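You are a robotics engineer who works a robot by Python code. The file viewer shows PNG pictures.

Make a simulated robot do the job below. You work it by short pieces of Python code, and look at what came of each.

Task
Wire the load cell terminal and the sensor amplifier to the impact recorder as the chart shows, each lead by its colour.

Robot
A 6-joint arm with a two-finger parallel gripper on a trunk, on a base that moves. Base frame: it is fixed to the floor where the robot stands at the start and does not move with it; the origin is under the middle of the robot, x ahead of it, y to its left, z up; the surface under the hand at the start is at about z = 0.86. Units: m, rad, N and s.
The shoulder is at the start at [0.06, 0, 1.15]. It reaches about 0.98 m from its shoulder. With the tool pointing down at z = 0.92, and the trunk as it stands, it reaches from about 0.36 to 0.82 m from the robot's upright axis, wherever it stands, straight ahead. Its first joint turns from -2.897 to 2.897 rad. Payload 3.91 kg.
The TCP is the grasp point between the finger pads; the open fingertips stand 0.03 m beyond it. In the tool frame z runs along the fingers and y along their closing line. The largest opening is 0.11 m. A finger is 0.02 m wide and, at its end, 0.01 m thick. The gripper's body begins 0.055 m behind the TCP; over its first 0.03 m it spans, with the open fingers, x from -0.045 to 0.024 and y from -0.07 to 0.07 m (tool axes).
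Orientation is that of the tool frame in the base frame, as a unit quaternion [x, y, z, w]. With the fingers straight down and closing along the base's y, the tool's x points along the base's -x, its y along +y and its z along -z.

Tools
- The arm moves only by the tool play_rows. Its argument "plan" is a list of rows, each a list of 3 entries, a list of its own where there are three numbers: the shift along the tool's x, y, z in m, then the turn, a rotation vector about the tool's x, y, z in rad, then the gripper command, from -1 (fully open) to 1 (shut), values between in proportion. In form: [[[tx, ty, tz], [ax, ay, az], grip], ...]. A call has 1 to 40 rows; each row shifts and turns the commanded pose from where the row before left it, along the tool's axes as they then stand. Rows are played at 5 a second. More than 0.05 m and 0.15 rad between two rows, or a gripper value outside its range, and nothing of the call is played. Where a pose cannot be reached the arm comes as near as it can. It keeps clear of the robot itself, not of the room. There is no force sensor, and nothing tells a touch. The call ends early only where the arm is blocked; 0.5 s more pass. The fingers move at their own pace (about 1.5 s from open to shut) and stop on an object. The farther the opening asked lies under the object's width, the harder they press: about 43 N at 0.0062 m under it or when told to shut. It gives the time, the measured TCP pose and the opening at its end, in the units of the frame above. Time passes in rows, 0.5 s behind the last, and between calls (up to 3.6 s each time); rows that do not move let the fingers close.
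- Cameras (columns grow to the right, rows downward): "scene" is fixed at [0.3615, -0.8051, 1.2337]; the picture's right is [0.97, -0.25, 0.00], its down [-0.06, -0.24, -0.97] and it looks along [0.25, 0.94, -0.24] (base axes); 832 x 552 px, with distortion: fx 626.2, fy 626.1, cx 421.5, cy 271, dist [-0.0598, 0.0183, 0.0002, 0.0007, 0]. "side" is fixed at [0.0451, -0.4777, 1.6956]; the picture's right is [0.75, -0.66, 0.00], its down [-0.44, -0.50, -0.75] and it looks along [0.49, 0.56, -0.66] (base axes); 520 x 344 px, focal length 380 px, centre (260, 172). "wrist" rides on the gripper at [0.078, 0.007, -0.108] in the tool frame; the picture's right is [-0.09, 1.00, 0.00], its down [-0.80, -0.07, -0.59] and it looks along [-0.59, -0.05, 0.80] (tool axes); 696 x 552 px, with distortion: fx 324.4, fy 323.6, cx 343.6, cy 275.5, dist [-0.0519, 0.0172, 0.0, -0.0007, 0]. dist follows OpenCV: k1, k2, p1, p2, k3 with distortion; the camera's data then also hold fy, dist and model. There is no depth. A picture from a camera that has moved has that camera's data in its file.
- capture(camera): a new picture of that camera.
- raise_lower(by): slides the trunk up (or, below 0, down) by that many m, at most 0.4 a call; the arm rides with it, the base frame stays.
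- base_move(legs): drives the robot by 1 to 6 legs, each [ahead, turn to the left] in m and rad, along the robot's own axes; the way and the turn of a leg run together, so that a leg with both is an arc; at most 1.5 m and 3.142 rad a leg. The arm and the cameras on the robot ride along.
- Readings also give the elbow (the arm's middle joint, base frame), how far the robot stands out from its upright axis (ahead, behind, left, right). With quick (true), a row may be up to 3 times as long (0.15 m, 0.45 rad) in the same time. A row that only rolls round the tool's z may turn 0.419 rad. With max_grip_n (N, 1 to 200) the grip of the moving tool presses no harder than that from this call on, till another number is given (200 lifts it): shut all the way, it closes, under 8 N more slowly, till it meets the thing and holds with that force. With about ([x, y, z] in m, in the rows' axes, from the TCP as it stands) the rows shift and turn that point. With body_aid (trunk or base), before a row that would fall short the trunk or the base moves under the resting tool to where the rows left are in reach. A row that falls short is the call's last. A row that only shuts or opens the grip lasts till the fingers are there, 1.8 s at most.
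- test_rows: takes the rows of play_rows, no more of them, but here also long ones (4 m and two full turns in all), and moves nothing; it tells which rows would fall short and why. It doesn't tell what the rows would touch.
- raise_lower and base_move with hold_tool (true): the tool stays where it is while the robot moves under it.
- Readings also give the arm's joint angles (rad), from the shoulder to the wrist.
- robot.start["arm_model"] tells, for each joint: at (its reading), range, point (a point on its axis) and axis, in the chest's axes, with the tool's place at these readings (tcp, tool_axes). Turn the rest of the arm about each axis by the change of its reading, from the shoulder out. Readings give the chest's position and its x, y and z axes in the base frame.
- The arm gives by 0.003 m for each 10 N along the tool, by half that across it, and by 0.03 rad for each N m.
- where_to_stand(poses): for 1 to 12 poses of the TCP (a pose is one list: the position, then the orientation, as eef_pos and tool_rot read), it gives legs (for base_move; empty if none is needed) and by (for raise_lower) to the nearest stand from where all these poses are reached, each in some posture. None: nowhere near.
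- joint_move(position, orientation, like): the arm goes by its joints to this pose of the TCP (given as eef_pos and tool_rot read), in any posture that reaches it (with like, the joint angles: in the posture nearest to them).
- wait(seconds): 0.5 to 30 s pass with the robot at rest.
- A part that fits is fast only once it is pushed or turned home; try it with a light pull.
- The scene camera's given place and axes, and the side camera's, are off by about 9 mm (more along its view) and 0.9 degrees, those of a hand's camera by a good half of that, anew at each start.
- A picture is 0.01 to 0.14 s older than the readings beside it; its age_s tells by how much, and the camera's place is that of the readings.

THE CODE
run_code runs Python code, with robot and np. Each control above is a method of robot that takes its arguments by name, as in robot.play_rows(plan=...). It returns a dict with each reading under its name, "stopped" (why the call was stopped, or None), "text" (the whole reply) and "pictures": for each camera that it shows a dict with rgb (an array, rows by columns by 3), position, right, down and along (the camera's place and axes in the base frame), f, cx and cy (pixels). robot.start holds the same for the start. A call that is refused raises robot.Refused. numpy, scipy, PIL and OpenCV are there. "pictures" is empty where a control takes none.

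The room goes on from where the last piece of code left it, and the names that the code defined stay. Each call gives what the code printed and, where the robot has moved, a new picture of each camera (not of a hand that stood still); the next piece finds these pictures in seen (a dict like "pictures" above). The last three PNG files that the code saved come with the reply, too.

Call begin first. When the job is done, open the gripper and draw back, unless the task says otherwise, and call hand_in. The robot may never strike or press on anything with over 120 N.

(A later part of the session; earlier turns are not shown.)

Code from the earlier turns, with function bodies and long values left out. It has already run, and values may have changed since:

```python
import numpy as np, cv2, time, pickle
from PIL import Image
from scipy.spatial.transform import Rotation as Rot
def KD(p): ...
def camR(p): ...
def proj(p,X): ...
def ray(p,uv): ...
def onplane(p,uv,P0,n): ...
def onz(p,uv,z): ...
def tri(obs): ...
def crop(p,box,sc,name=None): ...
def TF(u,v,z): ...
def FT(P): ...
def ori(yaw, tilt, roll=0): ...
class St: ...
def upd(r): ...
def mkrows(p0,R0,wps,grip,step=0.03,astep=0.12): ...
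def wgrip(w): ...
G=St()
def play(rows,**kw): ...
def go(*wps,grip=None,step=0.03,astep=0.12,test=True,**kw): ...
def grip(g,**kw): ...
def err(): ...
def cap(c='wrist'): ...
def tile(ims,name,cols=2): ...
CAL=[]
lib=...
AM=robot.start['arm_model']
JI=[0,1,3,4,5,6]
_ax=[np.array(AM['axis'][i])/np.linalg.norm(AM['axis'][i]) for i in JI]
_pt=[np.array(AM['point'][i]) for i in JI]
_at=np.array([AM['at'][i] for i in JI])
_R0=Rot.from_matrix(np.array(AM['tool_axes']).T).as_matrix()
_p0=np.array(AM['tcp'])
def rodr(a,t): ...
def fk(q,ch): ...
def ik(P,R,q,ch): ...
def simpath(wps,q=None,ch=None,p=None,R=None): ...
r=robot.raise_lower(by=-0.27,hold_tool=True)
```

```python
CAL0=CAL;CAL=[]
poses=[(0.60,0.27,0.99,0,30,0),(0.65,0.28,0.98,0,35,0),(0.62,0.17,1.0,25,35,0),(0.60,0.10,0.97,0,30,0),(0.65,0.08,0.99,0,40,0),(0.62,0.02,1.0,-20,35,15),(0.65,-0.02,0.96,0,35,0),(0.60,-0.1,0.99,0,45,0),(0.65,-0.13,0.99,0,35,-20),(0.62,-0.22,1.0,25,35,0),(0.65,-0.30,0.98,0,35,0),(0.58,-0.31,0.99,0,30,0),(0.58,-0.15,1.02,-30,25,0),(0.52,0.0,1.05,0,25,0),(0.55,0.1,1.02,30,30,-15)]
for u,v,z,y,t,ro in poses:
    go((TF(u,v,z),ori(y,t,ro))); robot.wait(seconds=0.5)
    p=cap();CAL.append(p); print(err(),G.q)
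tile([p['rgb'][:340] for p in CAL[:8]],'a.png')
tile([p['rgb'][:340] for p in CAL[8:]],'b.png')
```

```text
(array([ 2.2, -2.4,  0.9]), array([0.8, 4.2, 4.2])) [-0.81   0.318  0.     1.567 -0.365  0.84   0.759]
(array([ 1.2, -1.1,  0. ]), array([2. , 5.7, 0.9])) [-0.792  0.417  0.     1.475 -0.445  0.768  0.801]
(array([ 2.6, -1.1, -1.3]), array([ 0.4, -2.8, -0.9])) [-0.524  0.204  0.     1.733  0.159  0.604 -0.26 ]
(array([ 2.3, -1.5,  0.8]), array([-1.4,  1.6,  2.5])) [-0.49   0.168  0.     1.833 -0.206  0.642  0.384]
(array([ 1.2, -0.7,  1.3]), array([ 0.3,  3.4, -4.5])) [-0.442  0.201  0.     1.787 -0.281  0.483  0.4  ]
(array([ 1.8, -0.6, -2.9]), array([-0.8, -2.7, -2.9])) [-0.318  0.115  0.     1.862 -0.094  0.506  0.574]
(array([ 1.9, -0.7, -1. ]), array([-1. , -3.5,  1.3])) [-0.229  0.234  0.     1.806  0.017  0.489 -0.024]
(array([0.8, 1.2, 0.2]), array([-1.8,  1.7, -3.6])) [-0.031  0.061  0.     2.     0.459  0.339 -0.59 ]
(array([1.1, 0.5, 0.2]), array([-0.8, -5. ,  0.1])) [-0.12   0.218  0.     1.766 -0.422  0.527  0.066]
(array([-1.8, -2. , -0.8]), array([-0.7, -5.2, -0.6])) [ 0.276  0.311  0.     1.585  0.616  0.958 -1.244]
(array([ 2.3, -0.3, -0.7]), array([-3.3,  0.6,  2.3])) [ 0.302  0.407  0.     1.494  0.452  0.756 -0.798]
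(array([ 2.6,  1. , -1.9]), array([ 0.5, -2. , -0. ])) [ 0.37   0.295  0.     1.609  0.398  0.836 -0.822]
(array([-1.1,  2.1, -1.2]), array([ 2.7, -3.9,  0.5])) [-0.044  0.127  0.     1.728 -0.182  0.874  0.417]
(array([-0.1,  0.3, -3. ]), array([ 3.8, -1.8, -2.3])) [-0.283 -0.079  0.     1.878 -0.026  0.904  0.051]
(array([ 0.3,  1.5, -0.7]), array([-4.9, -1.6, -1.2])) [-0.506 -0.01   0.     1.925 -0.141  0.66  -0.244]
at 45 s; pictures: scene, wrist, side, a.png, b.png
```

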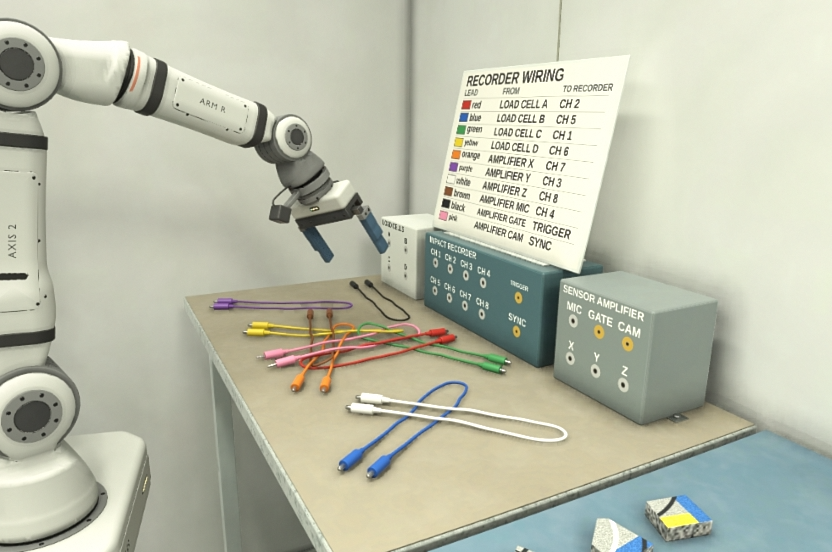

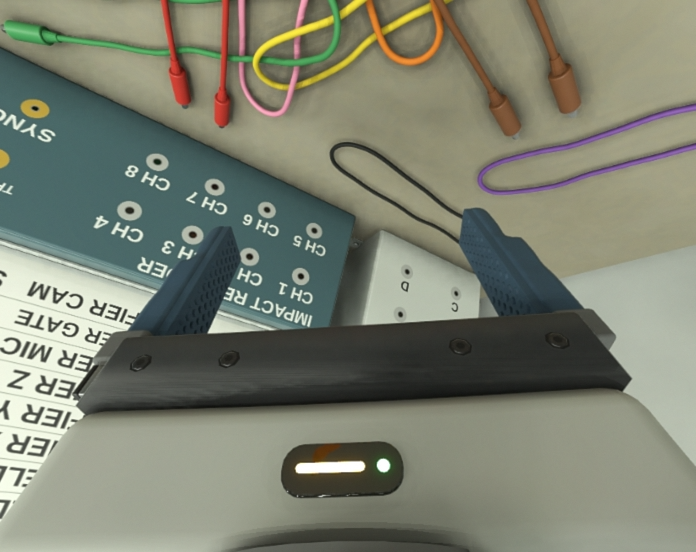

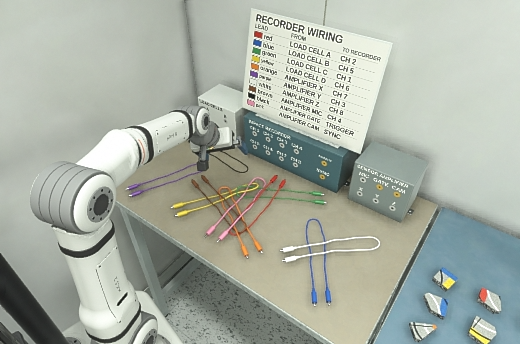

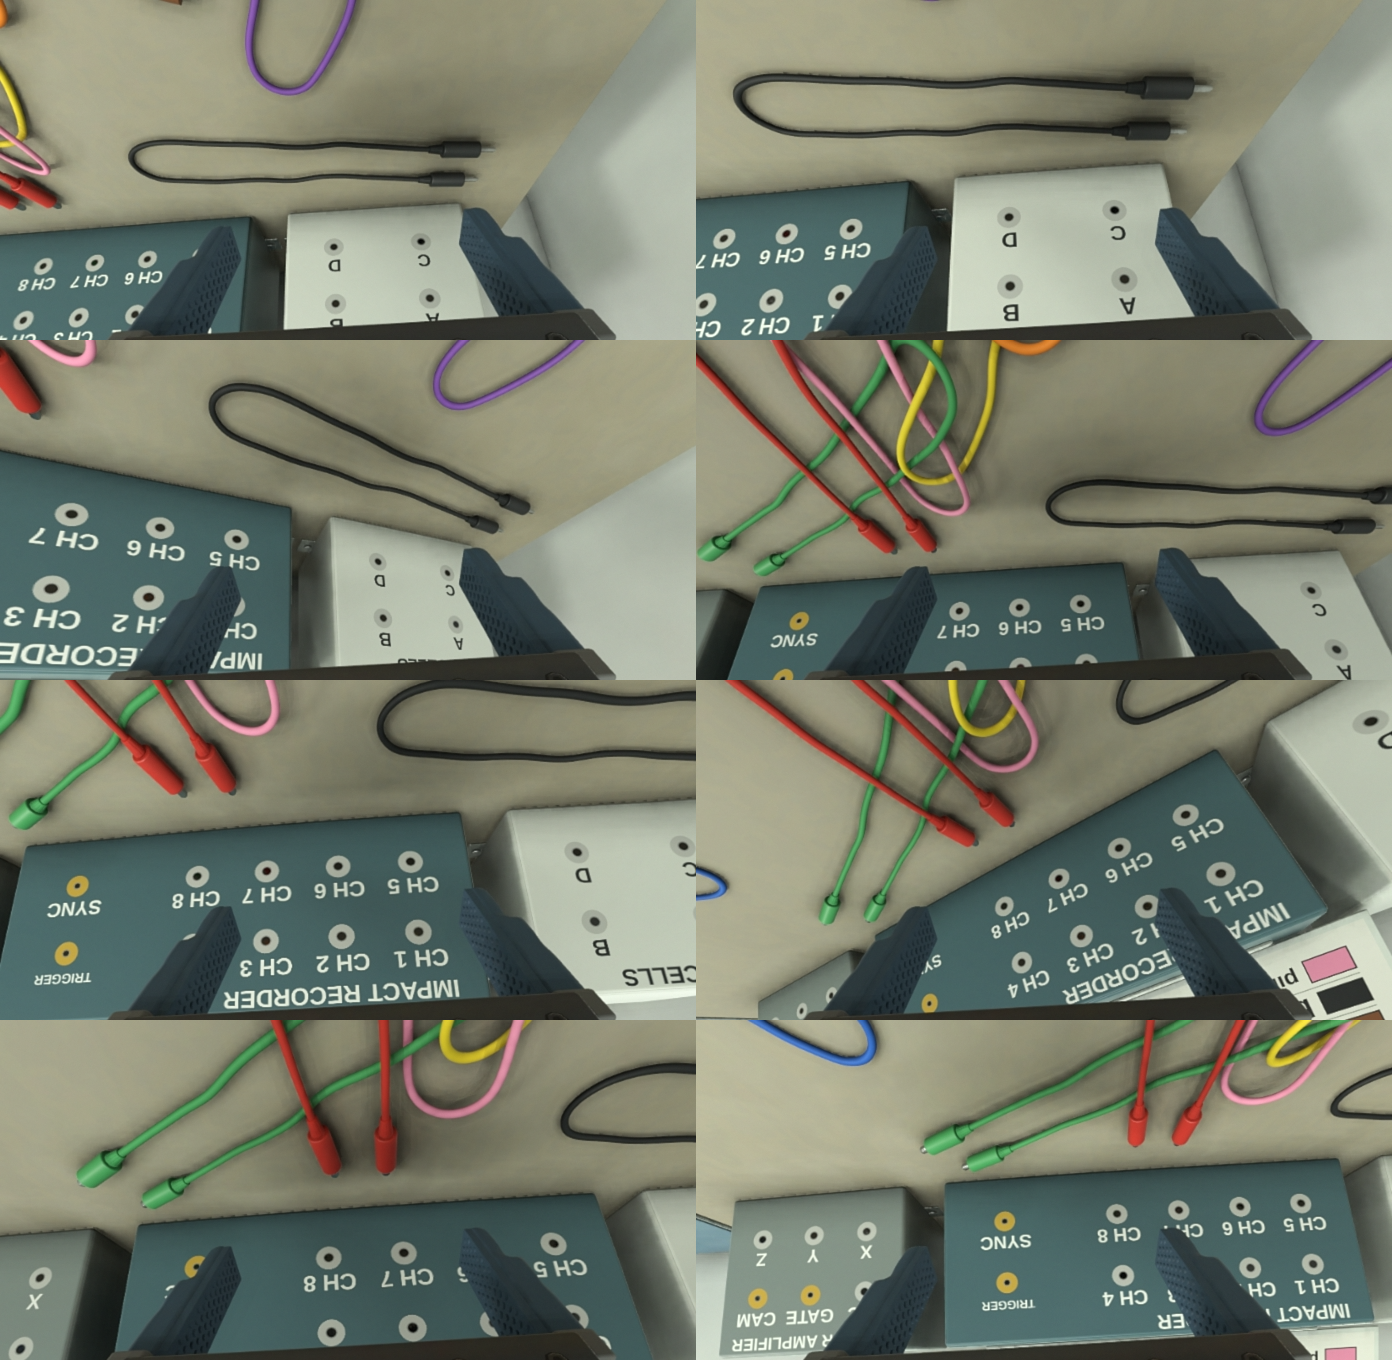

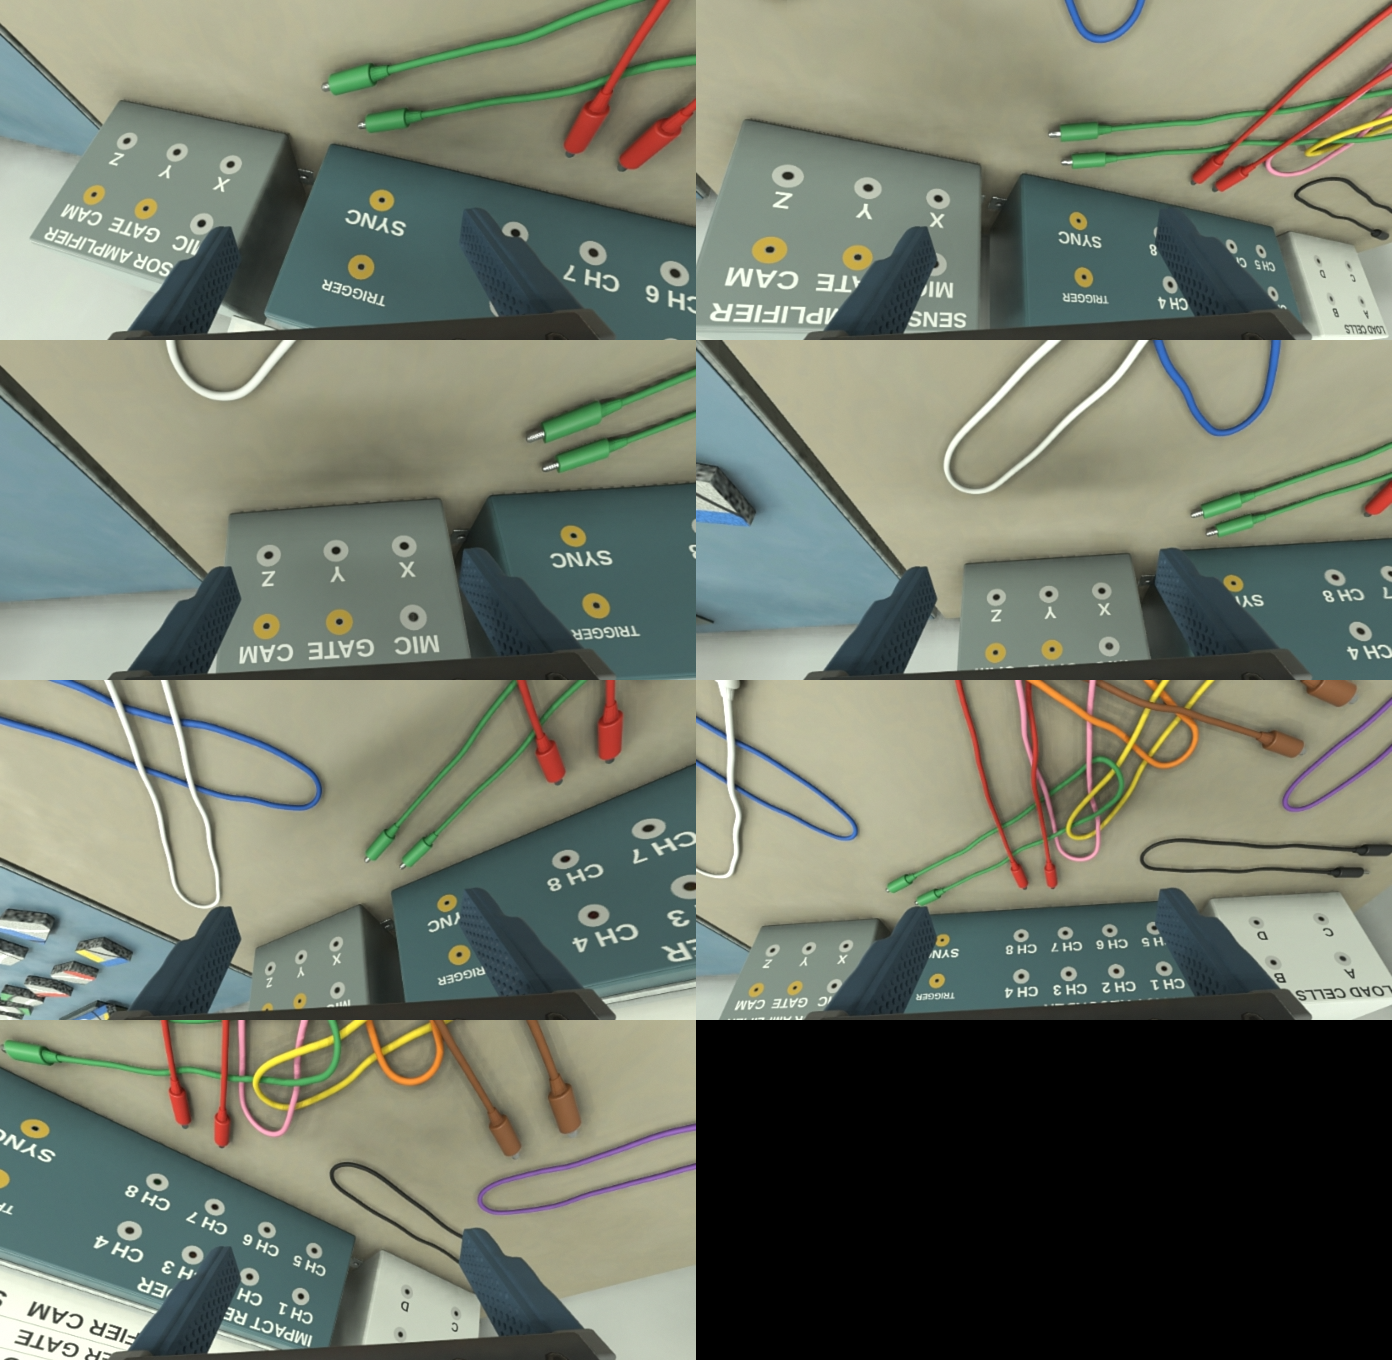

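```python
NAMES=['A','B','C','D','CH1','CH2','CH3','CH4','CH5','CH6','CH7','CH8','TRIG','SYNC','MIC','GATE','CAM','X','Y','Z']
man={1:{'D':(313,217),'C':(418,210),'B':(314,286),'A':(428,279),'CH5':(154,229),'CH6':(90,233),'CH2':(75,300)},
4:{'SYNC':(77,206),'TRIG':(66,273),'CH8':(197,196),'CH7':(266,191),'CH6':(337,186),'CH5':(410,181),'CH3':(265,260),'CH2':(341,256),'CH1':(418,251),'D':(576,172),'B':(594,241)},
7:{'Z':(66,219),'Y':(117,215),'X':(170,211),'CAM':(61,278),'GATE':(114,274),'SYNC':(308,201),'TRIG':(310,262),'CH8':(420,193),'CH4':(427,255),'CH5':(604,183),'CH1':(616,244)},
10:{'Z':(268,215),'Y':(336,210),'X':(403,205),'CAM':(266,286),'GATE':(339,281),'MIC':(413,277),'SYNC':(573,196),'TRIG':(596,265)},
13:{'Z':(75,270),'Y':(112,268),'X':(149,265),'CH8':(325,255),'CH7':(369,252),'CH6':(413,250),'CH4':(324,295),'CH3':(372,293),'CH2':(420,290),'D':(560,242),'C':(625,238),'A':(646,278)},
8:{'Z':(126,141),'Y':(177,152),'X':(230,164),'MIC':(201,223),'SYNC':(381,200),'TRIG':(361,267),'CH7':(592,252)}}
SK={}
for n in NAMES:
    o=[(CAL[i],np.array(m[n])) for i,m in man.items() if n in m]
    if len(o)>1:
        X,e=tri(o);SK[n]=X;print(n,FT(X),np.abs(e).max())
p=CAL[3];print(p['tR'].T@(p['position']-p['tp']),(p['tR'].T@camR(p)).T)
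p=CAL[8];print(p['tR'].T@(p['position']-p['tp']),(p['tR'].T@camR(p)).T)
```

```text
A [0.7474 0.3325 0.9576] 0.8
B [0.7428 0.2521 0.9575] 0.0
C [0.7459 0.3321 0.9029] 0.7
D [0.7444 0.2523 0.9025] 0.9
CH1 [0.7445 0.1279 0.9565] 1.1
CH2 [0.7396 0.0728 0.957 ] 0.7
CH3 [0.7412 0.0182 0.956 ] 0.7
CH4 [ 0.7361 -0.0361  0.9574] 0.1
CH5 [0.7415 0.1266 0.9021] 1.3
CH6 [0.7403 0.0726 0.9018] 1.3
CH7 [0.74   0.0189 0.9022] 1.9
CH8 [ 0.7398 -0.0355  0.901 ] 0.9
TRIG [ 0.7377 -0.1343  0.9565] 2.8
SYNC [ 0.7383 -0.1343  0.9013] 1.8
MIC [ 0.7348 -0.2596  0.9567] 1.0
GATE [ 0.7347 -0.3095  0.9551] 0.2
CAM [ 0.7333 -0.3596  0.9555] 0.1
X [ 0.7356 -0.2599  0.9006] 1.5
Y [ 0.7337 -0.3092  0.9012] 1.3
Z [ 0.7324 -0.3594  0.9013] 1.7
[ 0.0779  0.0075 -0.1073] [[-0.0856  0.9964  0.0019]
 [-0.8012 -0.0677 -0.5945]
 [-0.5922 -0.0524  0.8041]]
[ 0.0776  0.0062 -0.1099] [[-0.0888  0.996  -0.0018]
 [-0.801  -0.0726 -0.5943]
 [-0.5919 -0.0513  0.8043]]
at 45 s; pictures: none, as the robot has not moved
```

```python
lib = r'''
from scipy.optimize import least_squares
from scipy import ndimage as ndi
def rectify(p,C,e1,e2,h1,h2,res):
    a=np.arange(-h1,h1+res/2,res);b=np.arange(-h2,h2+res/2,res)
    A,B=np.meshgrid(a,b)
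    X=np.asarray(C)+A[...,None]*np.asarray(e1)+B[...,None]*np.asarray(e2)
    Xc=(X-p['position'])@camR(p);K,D=KD(p)
    zc=np.maximum(Xc[...,2],1e-3)
    x=Xc[...,0]/zc;y=Xc[...,1]/zc;r2=x*x+y*y;k=1+D[0]*r2+D[1]*r2*r2
    uu=(x*k+2*D[2]*x*y+D[3]*(r2+2*x*x))*K[0,0]+K[0,2];vv=(y*k+D[2]*(r2+2*y*y)+2*D[3]*x*y)*K[1,1]+K[1,2]
    return cv2.remap(p['rgb'],uu.astype(np.float32),vv.astype(np.float32),cv2.INTER_CUBIC),X
def findsock(p,n,X0,srch=0.006):
    res=0.00025;e1=TF(0,-1,0);e2=np.array([0,0,-1.])
    im,X=rectify(p,X0,e1,e2,0.0125+srch,0.0125+srch,res)
    g=im[...,0].astype(np.float32)
    a=np.arange(-0.0125,0.0125+res/2,res);rr=np.hypot(*np.meshgrid(a,a))
    rh=0.0024 if n in('TRIG','SYNC','GATE','CAM') else 0.0034
    bg=1.15 if n in 'ABCD' else (0.65 if n in('MIC','GATE','CAM','X','Y','Z') else 0.35)
    T=np.where(rr<rh,0.1,np.where(rr<0.0102,1.0,bg)).astype(np.float32);T=cv2.GaussianBlur(T,(0,0),2.5)
    m=cv2.matchTemplate(g,T,cv2.TM_CCOEFF_NORMED)
    j,i=np.unravel_index(m.argmax(),m.shape)
    if min(i,j)<1 or i>m.shape[1]-2 or j>m.shape[0]-2: return None,0
    di=0.5*(m[j,i-1]-m[j,i+1])/(m[j,i-1]-2*m[j,i]+m[j,i+1]);dj=0.5*(m[j-1,i]-m[j+1,i])/(m[j-1,i]-2*m[j,i]+m[j+1,i])
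    Y=X0+e1*((i+di)*res-srch)+e2*((j+dj)*res-srch)
    return proj(p,Y)[0],float(m.max())
'''
open('lib4.py','w').write(lib); exec(lib)
r=robot.capture(camera='wrist');print(r.keys())
OBS=[]
for i,p in enumerate(CAL):
    for n in NAMES:
        uv=proj(p,SK[n])[0]
        if 15<uv[0]<680 and 15<uv[1]<320 and (SK[n]-p['position'])@p['along']>0.1:
            q,sc_=findsock(p,n,SK[n])
            if sc_>0.85: OBS.append((i,n,q,sc_))
print(len(OBS),{n:sum(o[1]==n for o in OBS) for n in NAMES})
ims=[rectify(CAL[i],SK[n],TF(0,-1,0),[0,0,-1.],0.02,0.02,0.0002)[0] for i,n in [(1,'D'),(4,'CH7'),(8,'SYNC'),(10,'Y'),(10,'GATE')]]
tile(ims,'a.png',5)
```

```text
dict_keys(['stopped', 'text', 'taken', 'pictures'])
149 {'A': 6, 'B': 6, 'C': 7, 'D': 7, 'CH1': 6, 'CH2': 6, 'CH3': 7, 'CH4': 8, 'CH5': 9, 'CH6': 11, 'CH7': 12, 'CH8': 9, 'TRIG': 7, 'SYNC': 10, 'MIC': 4, 'GATE': 6, 'CAM': 6, 'X': 8, 'Y': 7, 'Z': 7}
at 45 s; pictures: a.png
```

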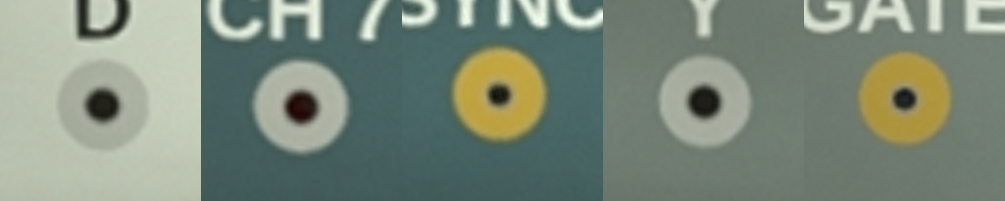

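```python
def mk(p,R,t):
    q=dict(p);q['position']=t;q['right'],q['down'],q['along']=R.T;return q
Rm0=Rot.from_matrix(np.array([p['tR'].T@camR(p) for p in CAL])).mean().as_matrix();tm0=np.array([0.078,0.007,-0.108])
def base(p,src):
    if src=='cam': return Rot.from_matrix(camR(p)).as_matrix(),p['position']
    if src=='eef': P,R=p['tp'],p['tR']
    if src=='cmd': P,R=p['cp'],p['cR']
    if src=='fk': P,R,_,_=fk(p['q'][JI],[0,0,0.88])
    return R@Rm0,P+R@tm0
def ba(src):
    B=[base(p,src) for p in CAL]
    def f(x):
        dR=Rot.from_rotvec(x[:3]).as_matrix();X=x[6:].reshape(-1,3)
        C=[mk(p,R@dR,t+R@x[3:6]) for p,(R,t) in zip(CAL,B)]
        return np.concatenate([proj(C[i],X[NAMES.index(n)])[0]-q for i,n,q,_ in OBS])
    x0=np.r_[np.zeros(6),np.array([SK[n] for n in NAMES]).ravel()]
    r=least_squares(f,x0,loss='soft_l1',x_scale=0.001)
    print(src,'rms',np.sqrt(np.mean(r.fun**2)),r.x[:6]);return r.x
RES={k:ba(k) for k in ('cam','eef','cmd','fk')}
for n,X in zip(NAMES,RES['cam'][6:].reshape(-1,3)): print(n,FT(X))
```

```text
cam rms 0.8559823240076383 [ 0.0031  0.0023 -0.0054 -0.0006  0.0004 -0.0026]
eef rms 0.6078049281765995 [ 0.0005  0.0063 -0.0066 -0.0015  0.0008 -0.0042]
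cmd rms 1.0692203739159534 [ 0.007   0.0073 -0.0072 -0.0034  0.0039 -0.0036]
fk rms 0.5767378388491718 [ 0.0052  0.004  -0.0058 -0.0031  0.0031 -0.0042]
A [0.7415 0.3319 0.9578]
B [0.7399 0.252  0.9577]
C [0.7415 0.3319 0.9026]
D [0.74   0.252  0.9026]
CH1 [0.74   0.1278 0.9569]
CH2 [0.7376 0.0729 0.9574]
CH3 [0.7359 0.0194 0.9581]
CH4 [ 0.7359 -0.0348  0.9578]
CH5 [0.7388 0.1271 0.9026]
CH6 [0.7376 0.073  0.9027]
CH7 [0.7369 0.0189 0.9027]
CH8 [ 0.7355 -0.0349  0.9026]
TRIG [ 0.735  -0.1339  0.9572]
SYNC [ 0.7347 -0.1335  0.9021]
MIC [ 0.7323 -0.2588  0.9573]
GATE [ 0.7312 -0.3085  0.9578]
CAM [ 0.7301 -0.3582  0.9579]
X [ 0.733  -0.2586  0.9023]
Y [ 0.7312 -0.3084  0.9027]
Z [ 0.7303 -0.3583  0.9028]
at 45 s; pictures: none, as the robot has not moved
```

```python
def toolest(p):
    # mean of the pose reading and the joint model
    return p['tp'],p['tR']
NI=len(CAL)
oi=np.array([o[0] for o in OBS]);on=np.array([NAMES.index(o[1]) for o in OBS]);oq=np.array([o[2] for o in OBS])
K,D=KD(CAL[0])
def pj(Xc):
    x=Xc[:,0]/Xc[:,2];y=Xc[:,1]/Xc[:,2];r2=x*x+y*y;k=1+D[0]*r2+D[1]*r2*r2
    return np.c_[(x*k+2*D[2]*x*y+D[3]*(r2+2*x*x))*K[0,0]+K[0,2],(y*k+D[2]*(r2+2*y*y)+2*D[3]*x*y)*K[1,1]+K[1,2]]
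TP=np.array([p['tp'] for p in CAL]);TR=np.array([p['tR'] for p in CAL])
CP=np.array([p['position']-camR(p)@Rm0.T@tm0 for p in CAL]);CR=np.array([Rot.from_matrix(camR(p)).as_matrix()@Rm0.T for p in CAL])
def unpack(x):
    Rm=Rm0@Rot.from_rotvec(x[:3]).as_matrix();tm=tm0+x[3:6];X=x[6:66].reshape(-1,3);d=x[66:].reshape(-1,6)
    P=TP+d[:,:3];R=Rot.from_rotvec(d[:,3:]).as_matrix()@TR
    return Rm,tm,X,d,P,R
def f(x):
    Rm,tm,X,d,P,R=unpack(x)
    Rc=R@Rm;tc=P+R@tm
    Xc=np.einsum('nji,nj->ni',Rc[oi],X[on]-tc[oi])
    e=(pj(Xc)-oq).ravel()/0.15
    e2=Rot.from_matrix(R@CR.transpose(0,2,1)).as_rotvec()
    return np.r_[e,d[:,:3].ravel()/0.0005,d[:,3:].ravel()/0.002,(P-CP).ravel()/0.0007,e2.ravel()/0.002,x[3:6]/0.004]
x0=np.r_[np.zeros(6),RES['eef'][6:],np.zeros(NI*6)]
rr=least_squares(f,x0,loss='soft_l1',x_scale=0.001)
Rm,tm,X,d,P,R=unpack(rr.x)
print('px rms',np.sqrt(np.mean(rr.fun[:2*len(OBS)]**2))*0.15,'tm',tm,rr.x[:3])
cov=np.linalg.inv(rr.jac.T@rr.jac);print('sd',np.sqrt(np.diag(cov))[:9])
print('eef err sd',d.std(0)*1000,'cam',(P-CP).std(0)*1000,Rot.from_matrix(R@CR.transpose(0,2,1)).as_rotvec().std(0)*1000)
FKP=np.array([fk(p['q'][JI],[0,0,0.88])[0] for p in CAL]);print('fk',(P-FKP).mean(0)*1000,(P-FKP).std(0)*1000)
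CMD=np.array([p['cp'] for p in CAL]);print('cmd',(P-CMD).mean(0)*1000,(P-CMD).std(0)*1000)
a=np.polyfit(X[:,1],X[:,0],1);PSI=-np.arctan(a[0]);print(np.degrees(PSI))
SK={n:x for n,x in zip(NAMES,X)}
for n in NAMES: print(n,FT(SK[n]))
CALC=[mk(p,R[i]@Rm,P[i]+R[i]@tm) for i,p in enumerate(CAL)]
UF=FT(X)[:,0].mean()
ims=[rectify(CALC[i],TF(UF,v,0.88),TF(0,-1,0),[0,0,-1.],0.06,0.04,0.00025)[0] for i,v in [(1,0.29),(4,0.08),(10,-0.3)]]
tile(ims,'a.png',3)
```

```text
px rms 0.03410400591946449 tm [ 0.0785  0.0051 -0.1121] [ 0.0045  0.005  -0.0058]
sd [0.0017 0.0011 0.0009 0.0006 0.0005 0.0009 0.0008 0.0007 0.001 ]
eef err sd [0.4403 0.4354 0.5564 1.4553 1.8571 1.3366] cam [0.5238 0.5922 0.8626] [1.2002 0.7219 0.9442]
fk [ 0.2745 -0.1406 -0.8085] [0.1944 0.4194 0.4315]
cmd [ 1.2594  0.1252 -0.4873] [1.3476 0.9948 0.917 ]
13.017911253313256
A [0.7355 0.3413 0.9589]
B [0.7355 0.2615 0.9588]
C [0.7356 0.3414 0.9038]
D [0.7356 0.2615 0.9038]
CH1 [0.7357 0.1365 0.9588]
CH2 [0.7358 0.0825 0.9588]
CH3 [0.7358 0.0285 0.9587]
CH4 [ 0.7358 -0.0255  0.9587]
CH5 [0.7358 0.1365 0.9038]
CH6 [0.7358 0.0825 0.9037]
CH7 [0.7358 0.0285 0.9037]
CH8 [ 0.7359 -0.0255  0.9036]
TRIG [ 0.7359 -0.1236  0.9587]
SYNC [ 0.7359 -0.1236  0.9036]
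MIC [ 0.7354 -0.2487  0.9587]
GATE [ 0.7357 -0.2988  0.9586]
CAM [ 0.7357 -0.3488  0.9586]
X [ 0.7356 -0.2487  0.9036]
Y [ 0.7355 -0.2987  0.9036]
Z [ 0.7355 -0.3487  0.9036]
at 45 s; pictures: a.png
```

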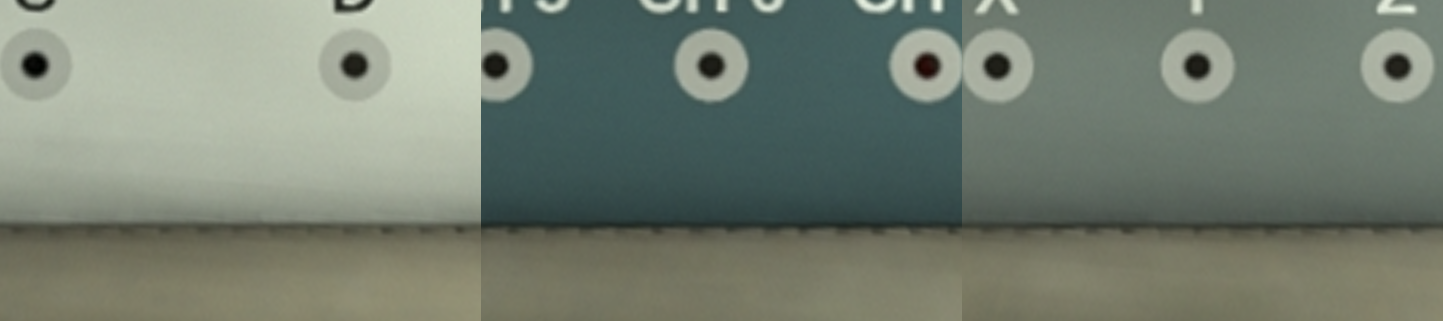

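```python
lib = r'''
ZT=0.8637
FKOFF=np.array([0.00027,-0.00014,-0.0008])
def toolpose(pic=None):
    Pf,Rf,_,_=fk(G.q[JI],[0,0,0.88+G.dz]);Pf=Pf+FKOFF
    Ps=[Pf,G.p];Ws=[3.,2.];Rs=[Rf,G.R];Wr=[2.,1.]
    if pic is not None:
        Rc=Rot.from_matrix(camR(pic)).as_matrix()@Rm0.T
        Ps.append(pic['position']-Rc@tm0);Ws.append(1.);Rs.append(Rc);Wr.append(2.)
    return np.average(Ps,0,Ws),Rot.from_matrix(np.array(Rs)).mean(Wr).as_matrix()
def settle(t=0.5):
    upd(robot.wait(seconds=t))
def wcap(wait=True):
    if wait: settle()
    p=cap('wrist');P,R=toolpose(p);q=mk(p,R@Rm,P+R@tm);q['P']=P;q['R']=R;return q
def ortho(p,u0,u1,v0,v1,res,z=None,grid=0.05,mask=True):
    # up = toward the boxes, left = +v
    z=ZT+0.003 if z is None else z
    im,X=rectify(p,TF((u0+u1)/2,(v0+v1)/2,z),TF(0,-1,0),TF(-1,0,0),(v1-v0)/2,(u1-u0)/2,res)
    if grid: im=drawgrid(im,u0,u1,v0,v1,res,grid)
    return im
def drawgrid(im,u0,u1,v0,v1,res,grid):
    im=im.copy()
    for u in np.arange(np.ceil(u0/grid-1e-6)*grid,u1+1e-9,grid):
        y=int(round((u1-u)/res))
        for v in np.arange(np.ceil(v0/grid-1e-6)*grid,v1+1e-9,grid):
            x=int(round((v1-v)/res));cv2.drawMarker(im,(x,y),(0,255,255),cv2.MARKER_CROSS,7,1)
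        cv2.putText(im,'%.2f'%u,(2,y-2),0,0.45,(0,0,255),1)
    for v in np.arange(np.ceil(v0/grid-1e-6)*grid,v1+1e-9,grid):
        x=int(round((v1-v)/res));cv2.putText(im,'%.2f'%v,(x-15,im.shape[0]-4),0,0.45,(0,0,255),1)
    return im
def save(im,name): Image.fromarray(np.ascontiguousarray(im)).save(name)
'''
open('lib5.py','w').write(lib); exec(lib)
G.dz=0
SV=[]
for u,v,z in [(0.52,0.28,1.03),(0.52,0.08,1.03),(0.52,-0.08,1.03),(0.50,-0.26,1.03)]:
    go((TF(u,v,z),ori(0,-15)));SV.append(wcap());print(G.q)
save(ortho(SV[1],0.34,0.74,-0.18,0.30,0.0004),'a.png')
save(ortho(SV[0],0.32,0.74,0.1,0.5,0.0006),'b.png')
save(ortho(SV[3],0.32,0.74,-0.45,-0.05,0.0006),'c.png')
```

```text
[-0.749  0.492  0.     1.152  0.129  1.728  0.525]
[-0.408  0.298  0.     1.436  0.044  1.665  0.178]
[-0.094  0.284  0.     1.461 -0.037  1.655 -0.133]
[ 0.237  0.375  0.     1.326 -0.12   1.676 -0.464]
at 55 s; pictures: scene, wrist, side, a.png, b.png, c.png
```

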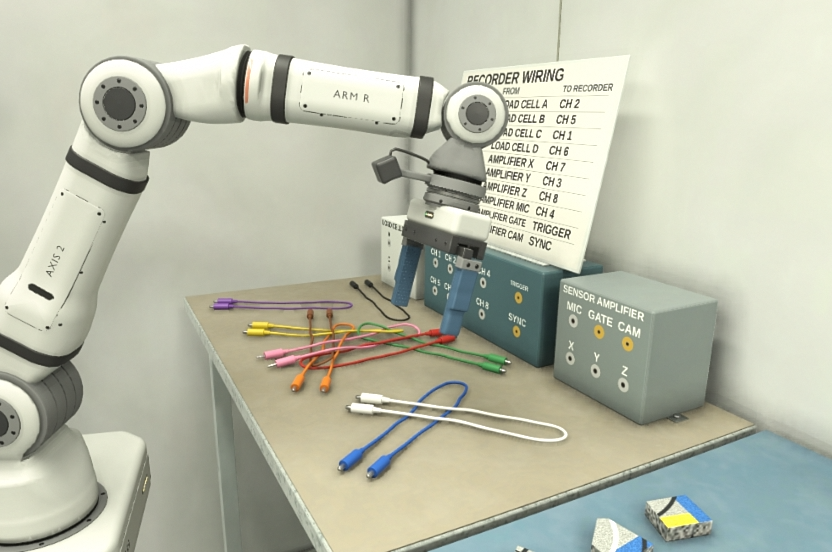

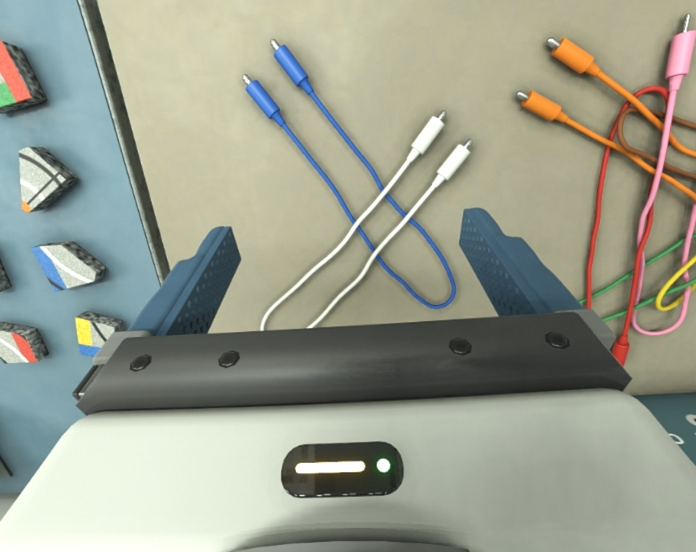

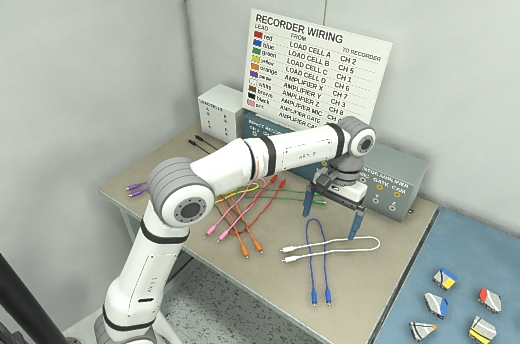

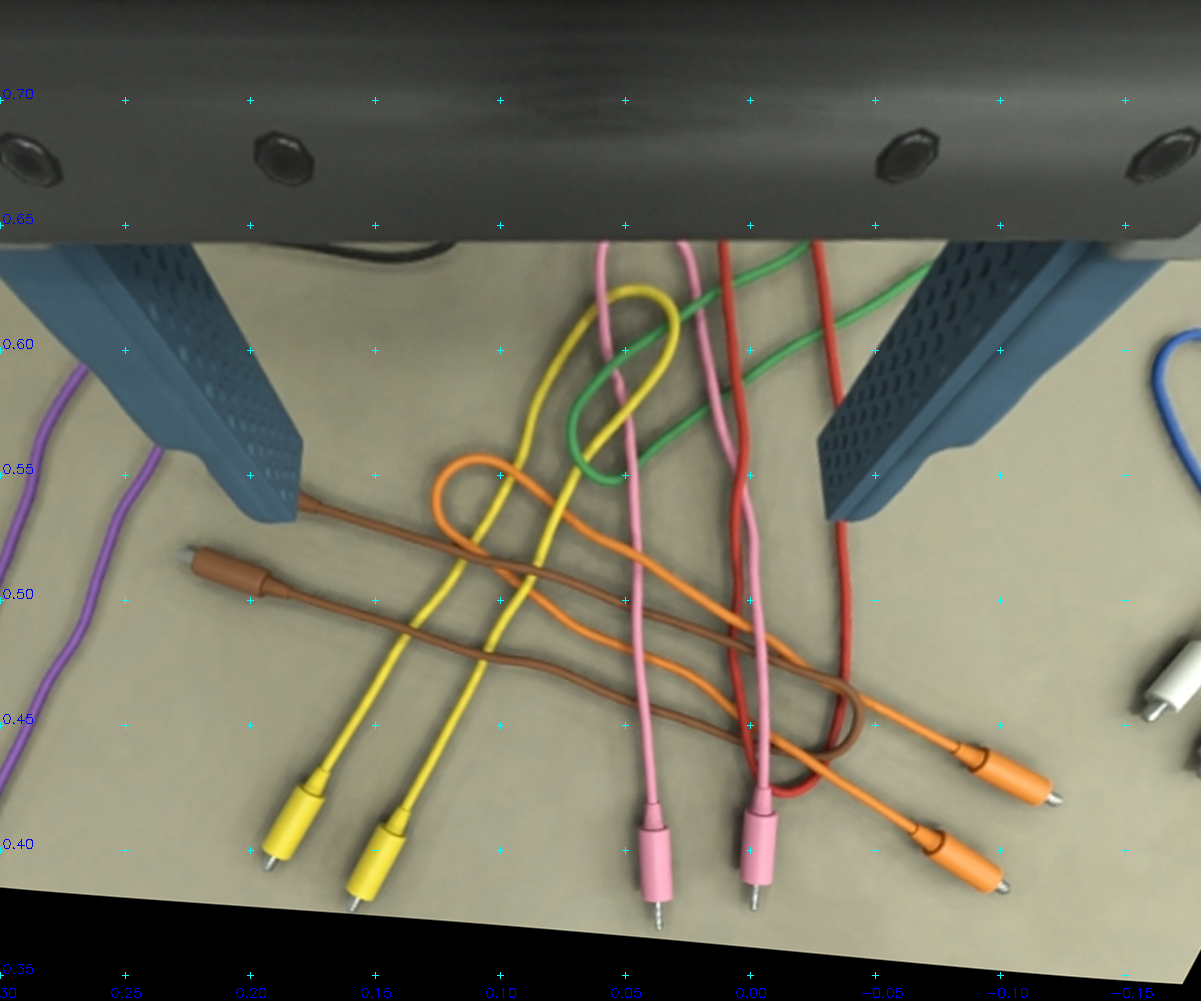

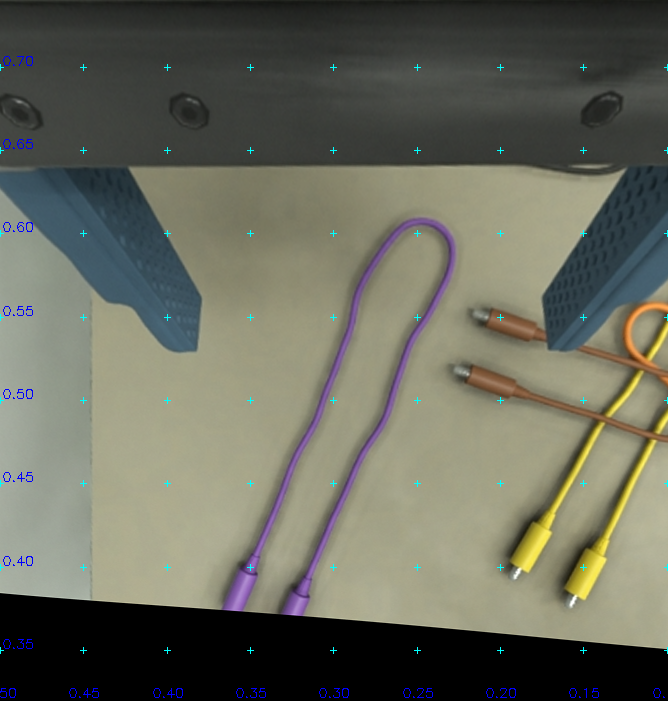

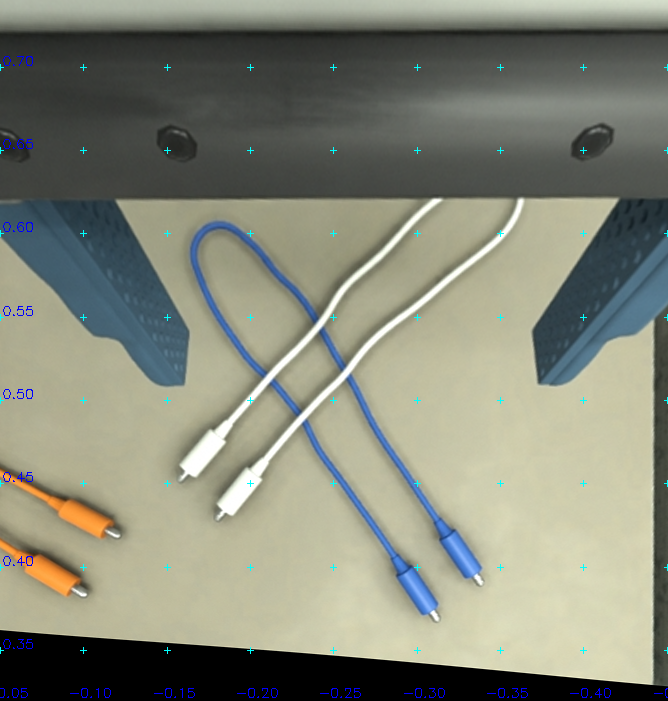

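```python
go((TF(0.60,0.04,0.975),ori(0,-12)));pa=wcap()
go((TF(0.50,0.04,0.965),ori(0,-12)));pb=wcap()
save(ortho(pa,0.50,0.70,-0.09,0.15,0.00025),'a.png')
save(ortho(pb,0.38,0.58,-0.09,0.15,0.00025),'b.png')
go((TF(0.50,-0.25,0.97),ori(0,0)));po=wcap();so=cap('scene')
grip(wgrip(0.03));pm=wcap();print(G.w)
grip(1);pc=wcap();sc1=cap('scene');print(G.w)
def fingerbox(p,w):
    im=crop(p,(180,170,520,350),3)
    for sy in(-1,1):
        pts=np.array([[x,sy*w/2,z] for x,z in[(-.01,-.02),(-.01,.03),(.01,.03),(.01,-.02)]])
        uv=(proj(p,p['P']+pts@p['R'].T)+0.5-[180,170])*3-0.5
        cv2.polylines(im,[np.round(uv).astype(np.int32)],False,(255,0,0),1)
    return im
tile([fingerbox(po,0.11),fingerbox(pm,pm['w'])],'c.png',1)
```

```text
0.0304
0.0
at 66 s; pictures: scene, wrist, side, a.png, b.png, c.png
```

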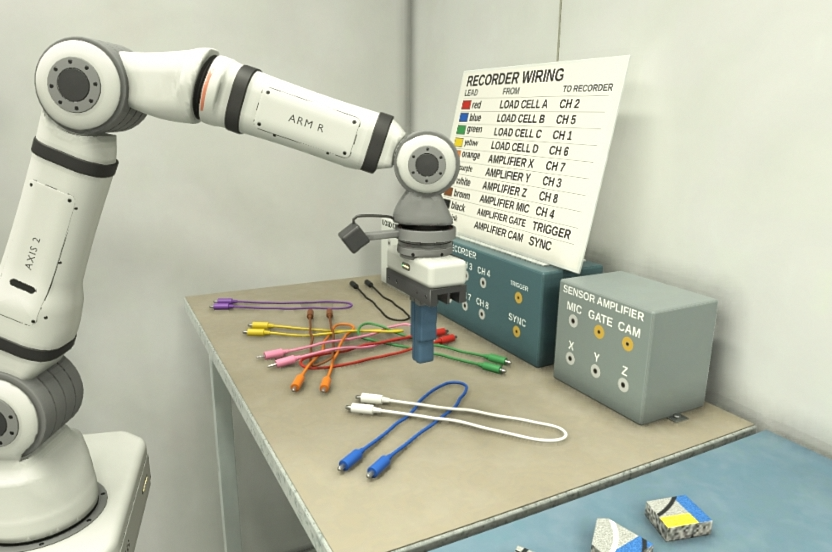

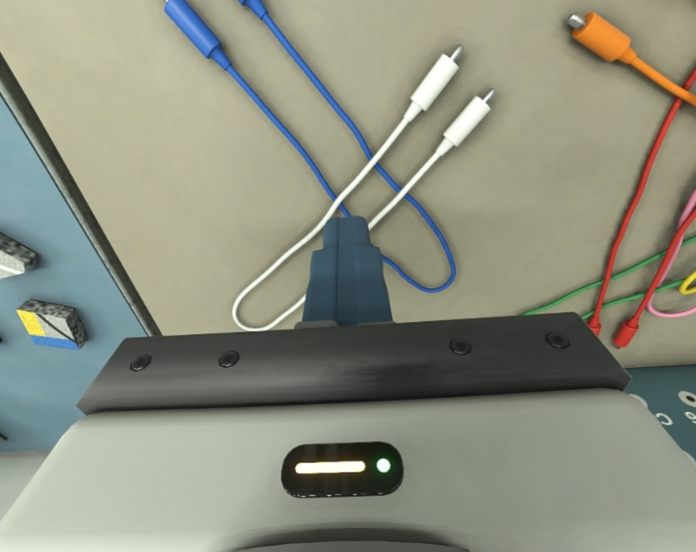

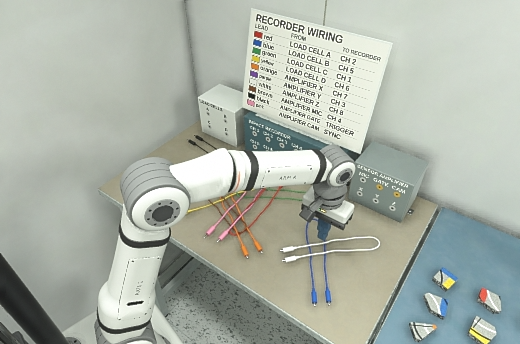

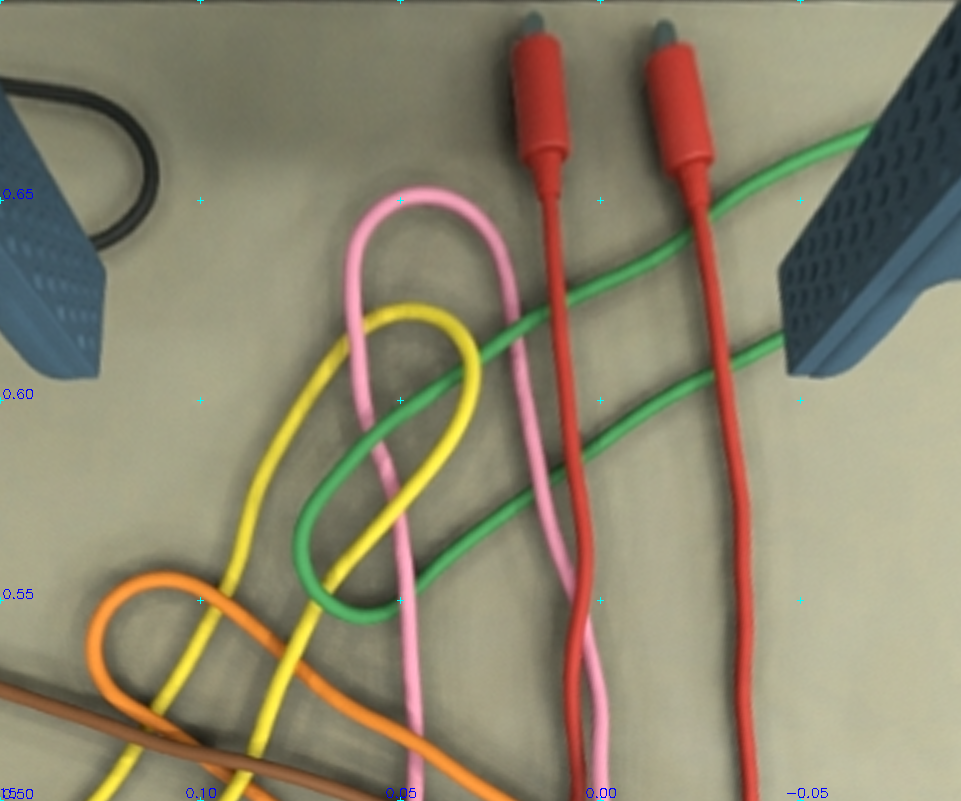

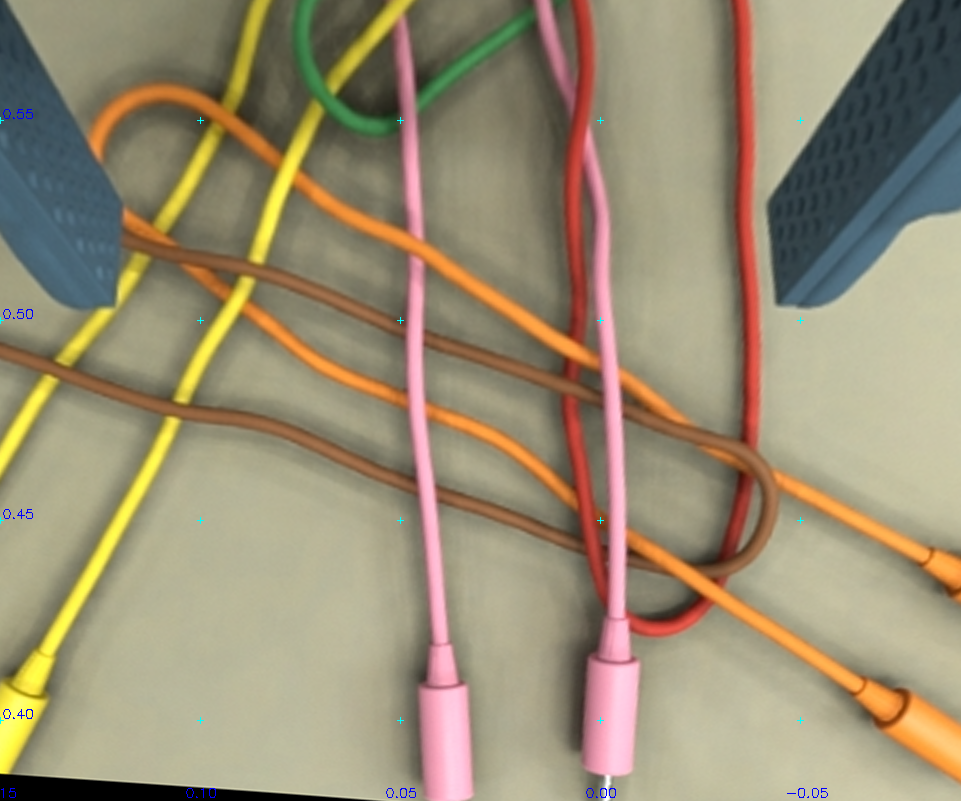

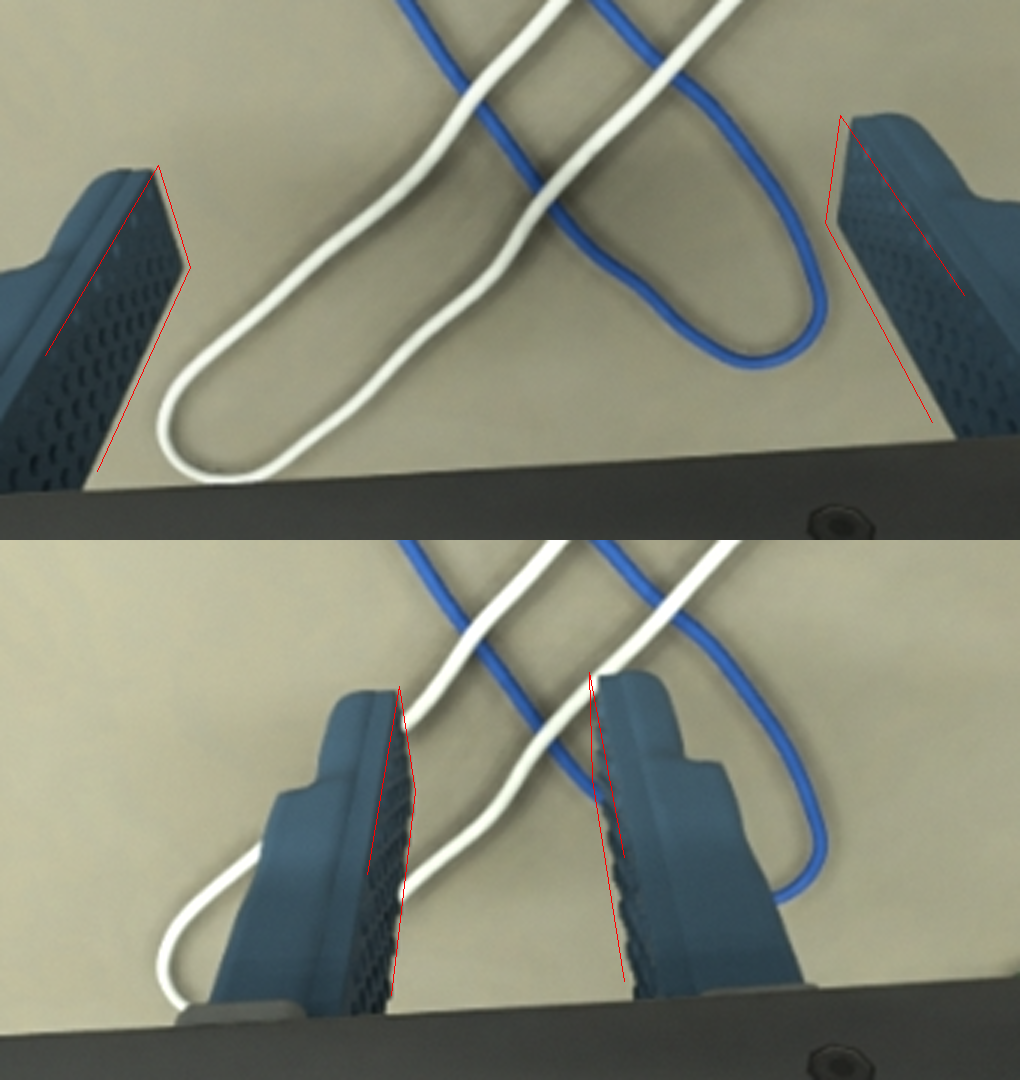

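```python
lib = r'''
def pnp(p,excl=(),minsc=0.85,srch=0.003,verbose=False):
    # refine the tool pose from the sockets in view, with the readings as a weak prior
    ob=[]
    for n in NAMES:
        if n in excl: continue
        X=SK[n]
        if (X-p['position'])@p['along']<0.08: continue
        uv=proj(p,X)[0]
        if 15<uv[0]<680 and 15<uv[1]<322:
            q,s_=findsock(p,n,X,srch)
            if s_>minsc: ob.append((n,q,s_))
    if not ob: 
        q=dict(p);q['nob']=0;q['rms']=0;q['used']=[];return q
    X=np.array([SK[o[0]] for o in ob]);Q=np.array([o[1] for o in ob])
    def pose(x): return p['P']+x[:3]*1e-3,Rot.from_rotvec(x[3:]*1e-3).as_matrix()@p['R']
    def f(x):
        P,R=pose(x);Xc=(X-(P+R@tm))@(R@Rm)
        return np.r_[(pj(Xc)-Q).ravel()/0.08,x[:3]/0.4,x[3:]/1.2]
    r=least_squares(f,np.zeros(6),loss='soft_l1');P,R=pose(r.x)
    q=mk(p,R@Rm,P+R@tm);q['P']=P;q['R']=R;q['nob']=len(ob);q['rms']=np.sqrt(np.mean(r.fun[:-6]**2))*0.08;q['used']=[o[0] for o in ob];q['dx']=r.x
    return q
'''
open('lib6.py','w').write(lib); exec(lib)
grip(wgrip(0.03))
go((TF(0.55,-0.1,1.0),ori(0,20)),(TF(0.66,0.0,0.97),ori(0,30)))
def show():
    p=pnp(wcap());print('cmd',np.round(FT(G.cp)*1000,1),'err',np.round(FT(p['P']-G.cp)*1000,2),np.round(FT(Rot.from_matrix(p['R']@G.cR.T).as_rotvec())*1000,1),p['nob'],round(p['rms'],2),np.round(p['dx'][:3],1));return p
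show();show()
for d in [(0,.5,0)]*3+[(0,-.5,0)]*4+[(0,0,.5)]*3+[(0,0,-.5)]*4+[(3,0,0)]*4:
    go((G.cp+TF(*d)*1e-3,G.cR),test=False);show()
```

```text
cmd [660.  -0. 970.] err [ 3.06  0.13 -0.81] [-1.4 -1.6  0.2] 7 0.02 [ 0.3 -0.2  0.3]
cmd [660.  -0. 970.] err [ 3.02  0.08 -0.84] [-1.4 -1.5  0.1] 7 0.02 [ 0.3 -0.2  0.2]
cmd [660.    0.5 970. ] err [ 2.35  1.09 -0.26] [-1.4 -1.8  0.4] 7 0.02 [-0.4  0.1 -0.8]
cmd [660.   1. 970.] err [ 1.62  1.06 -0.45] [-1.4 -1.3  0.4] 7 0.01 [-0.1  0.5  0.3]
cmd [660.    1.5 970. ] err [ 1.63  0.56 -0.48] [-1.4 -1.2  0.3] 7 0.01 [-0.1  0.5  0.2]
cmd [660.   1. 970.] err [ 1.62  1.04 -0.47] [-1.3 -1.2  0.3] 7 0.02 [-0.1  0.4  0.2]
cmd [660.    0.5 970. ] err [ 1.28  0.69 -0.73] [-1.5 -1.8 -0. ] 7 0.02 [0.1 0.3 0. ]
cmd [660.  -0. 970.] err [ 0.96  0.32 -0.92] [-1.4 -1.5  0. ] 7 0.02 [-0.3  0.2  0.4]
cmd [660.   -0.5 970. ] err [ 0.6  -0.11 -0.13] [-1.4 -1.8  0.2] 7 0.01 [-0.4  0.6 -0.1]
cmd [660.   -0.5 970.5] err [ 0.61 -0.1  -0.68] [-1.4 -1.7  0.2] 7 0.01 [-0.4  0.6 -0.1]
cmd [660.   -0.5 971. ] err [ 0.81 -0.07 -0.03] [-1.4 -1.5  0.2] 7 0.01 [0.1 0.1 0.4]
cmd [660.   -0.5 971.5] err [ 0.06  0.42 -0.79] [-1.5 -1.9  0.2] 7 0.01 [ 0.2 -0.2 -0.4]
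cmd [660.   -0.5 971. ] err [ 0.19  0.42 -0.58] [-1.4 -2.   0.1] 7 0.01 [ 0.3 -0.2 -0.6]
cmd [660.   -0.5 970.5] err [ 0.32  0.42 -1.34] [-1.4 -1.9  0.1] 7 0.01 [ 0.4 -0.2  0.2]
cmd [660.   -0.5 970. ] err [ 0.33  0.43 -0.81] [-1.4 -2.   0.1] 7 0.01 [ 0.4 -0.2  0.3]
cmd [660.   -0.5 969.5] err [ 0.01 -0.47 -0.45] [-1.4 -1.2  0.1] 7 0.02 [-0.   0.5  0.5]
cmd [663.   -0.5 969.5] err [ 0.73 -0.12 -0.77] [-1.3 -1.2  0.3] 7 0.02 [0.3 0.4 0.1]
cmd [666.   -0.5 969.5] err [ 0.57  0.79 -0.99] [-1.5 -1.4  0.1] 7 0.02 [-0.3 -0.1 -0.3]
cmd [669.   -0.5 969.5] err [ 0.81  0.36 -0.17] [-1.9 -1.2 -0.6] 7 0.05 [ 0.   0.1 -0. ]
cmd [672.   -0.5 969.5] err [ 0.16  0.18 -0.55] [-1.4 -1.7  0.3] 6 0.01 [-0.1  0.6 -0.3]
at 88 s; pictures: scene, wrist, side
```

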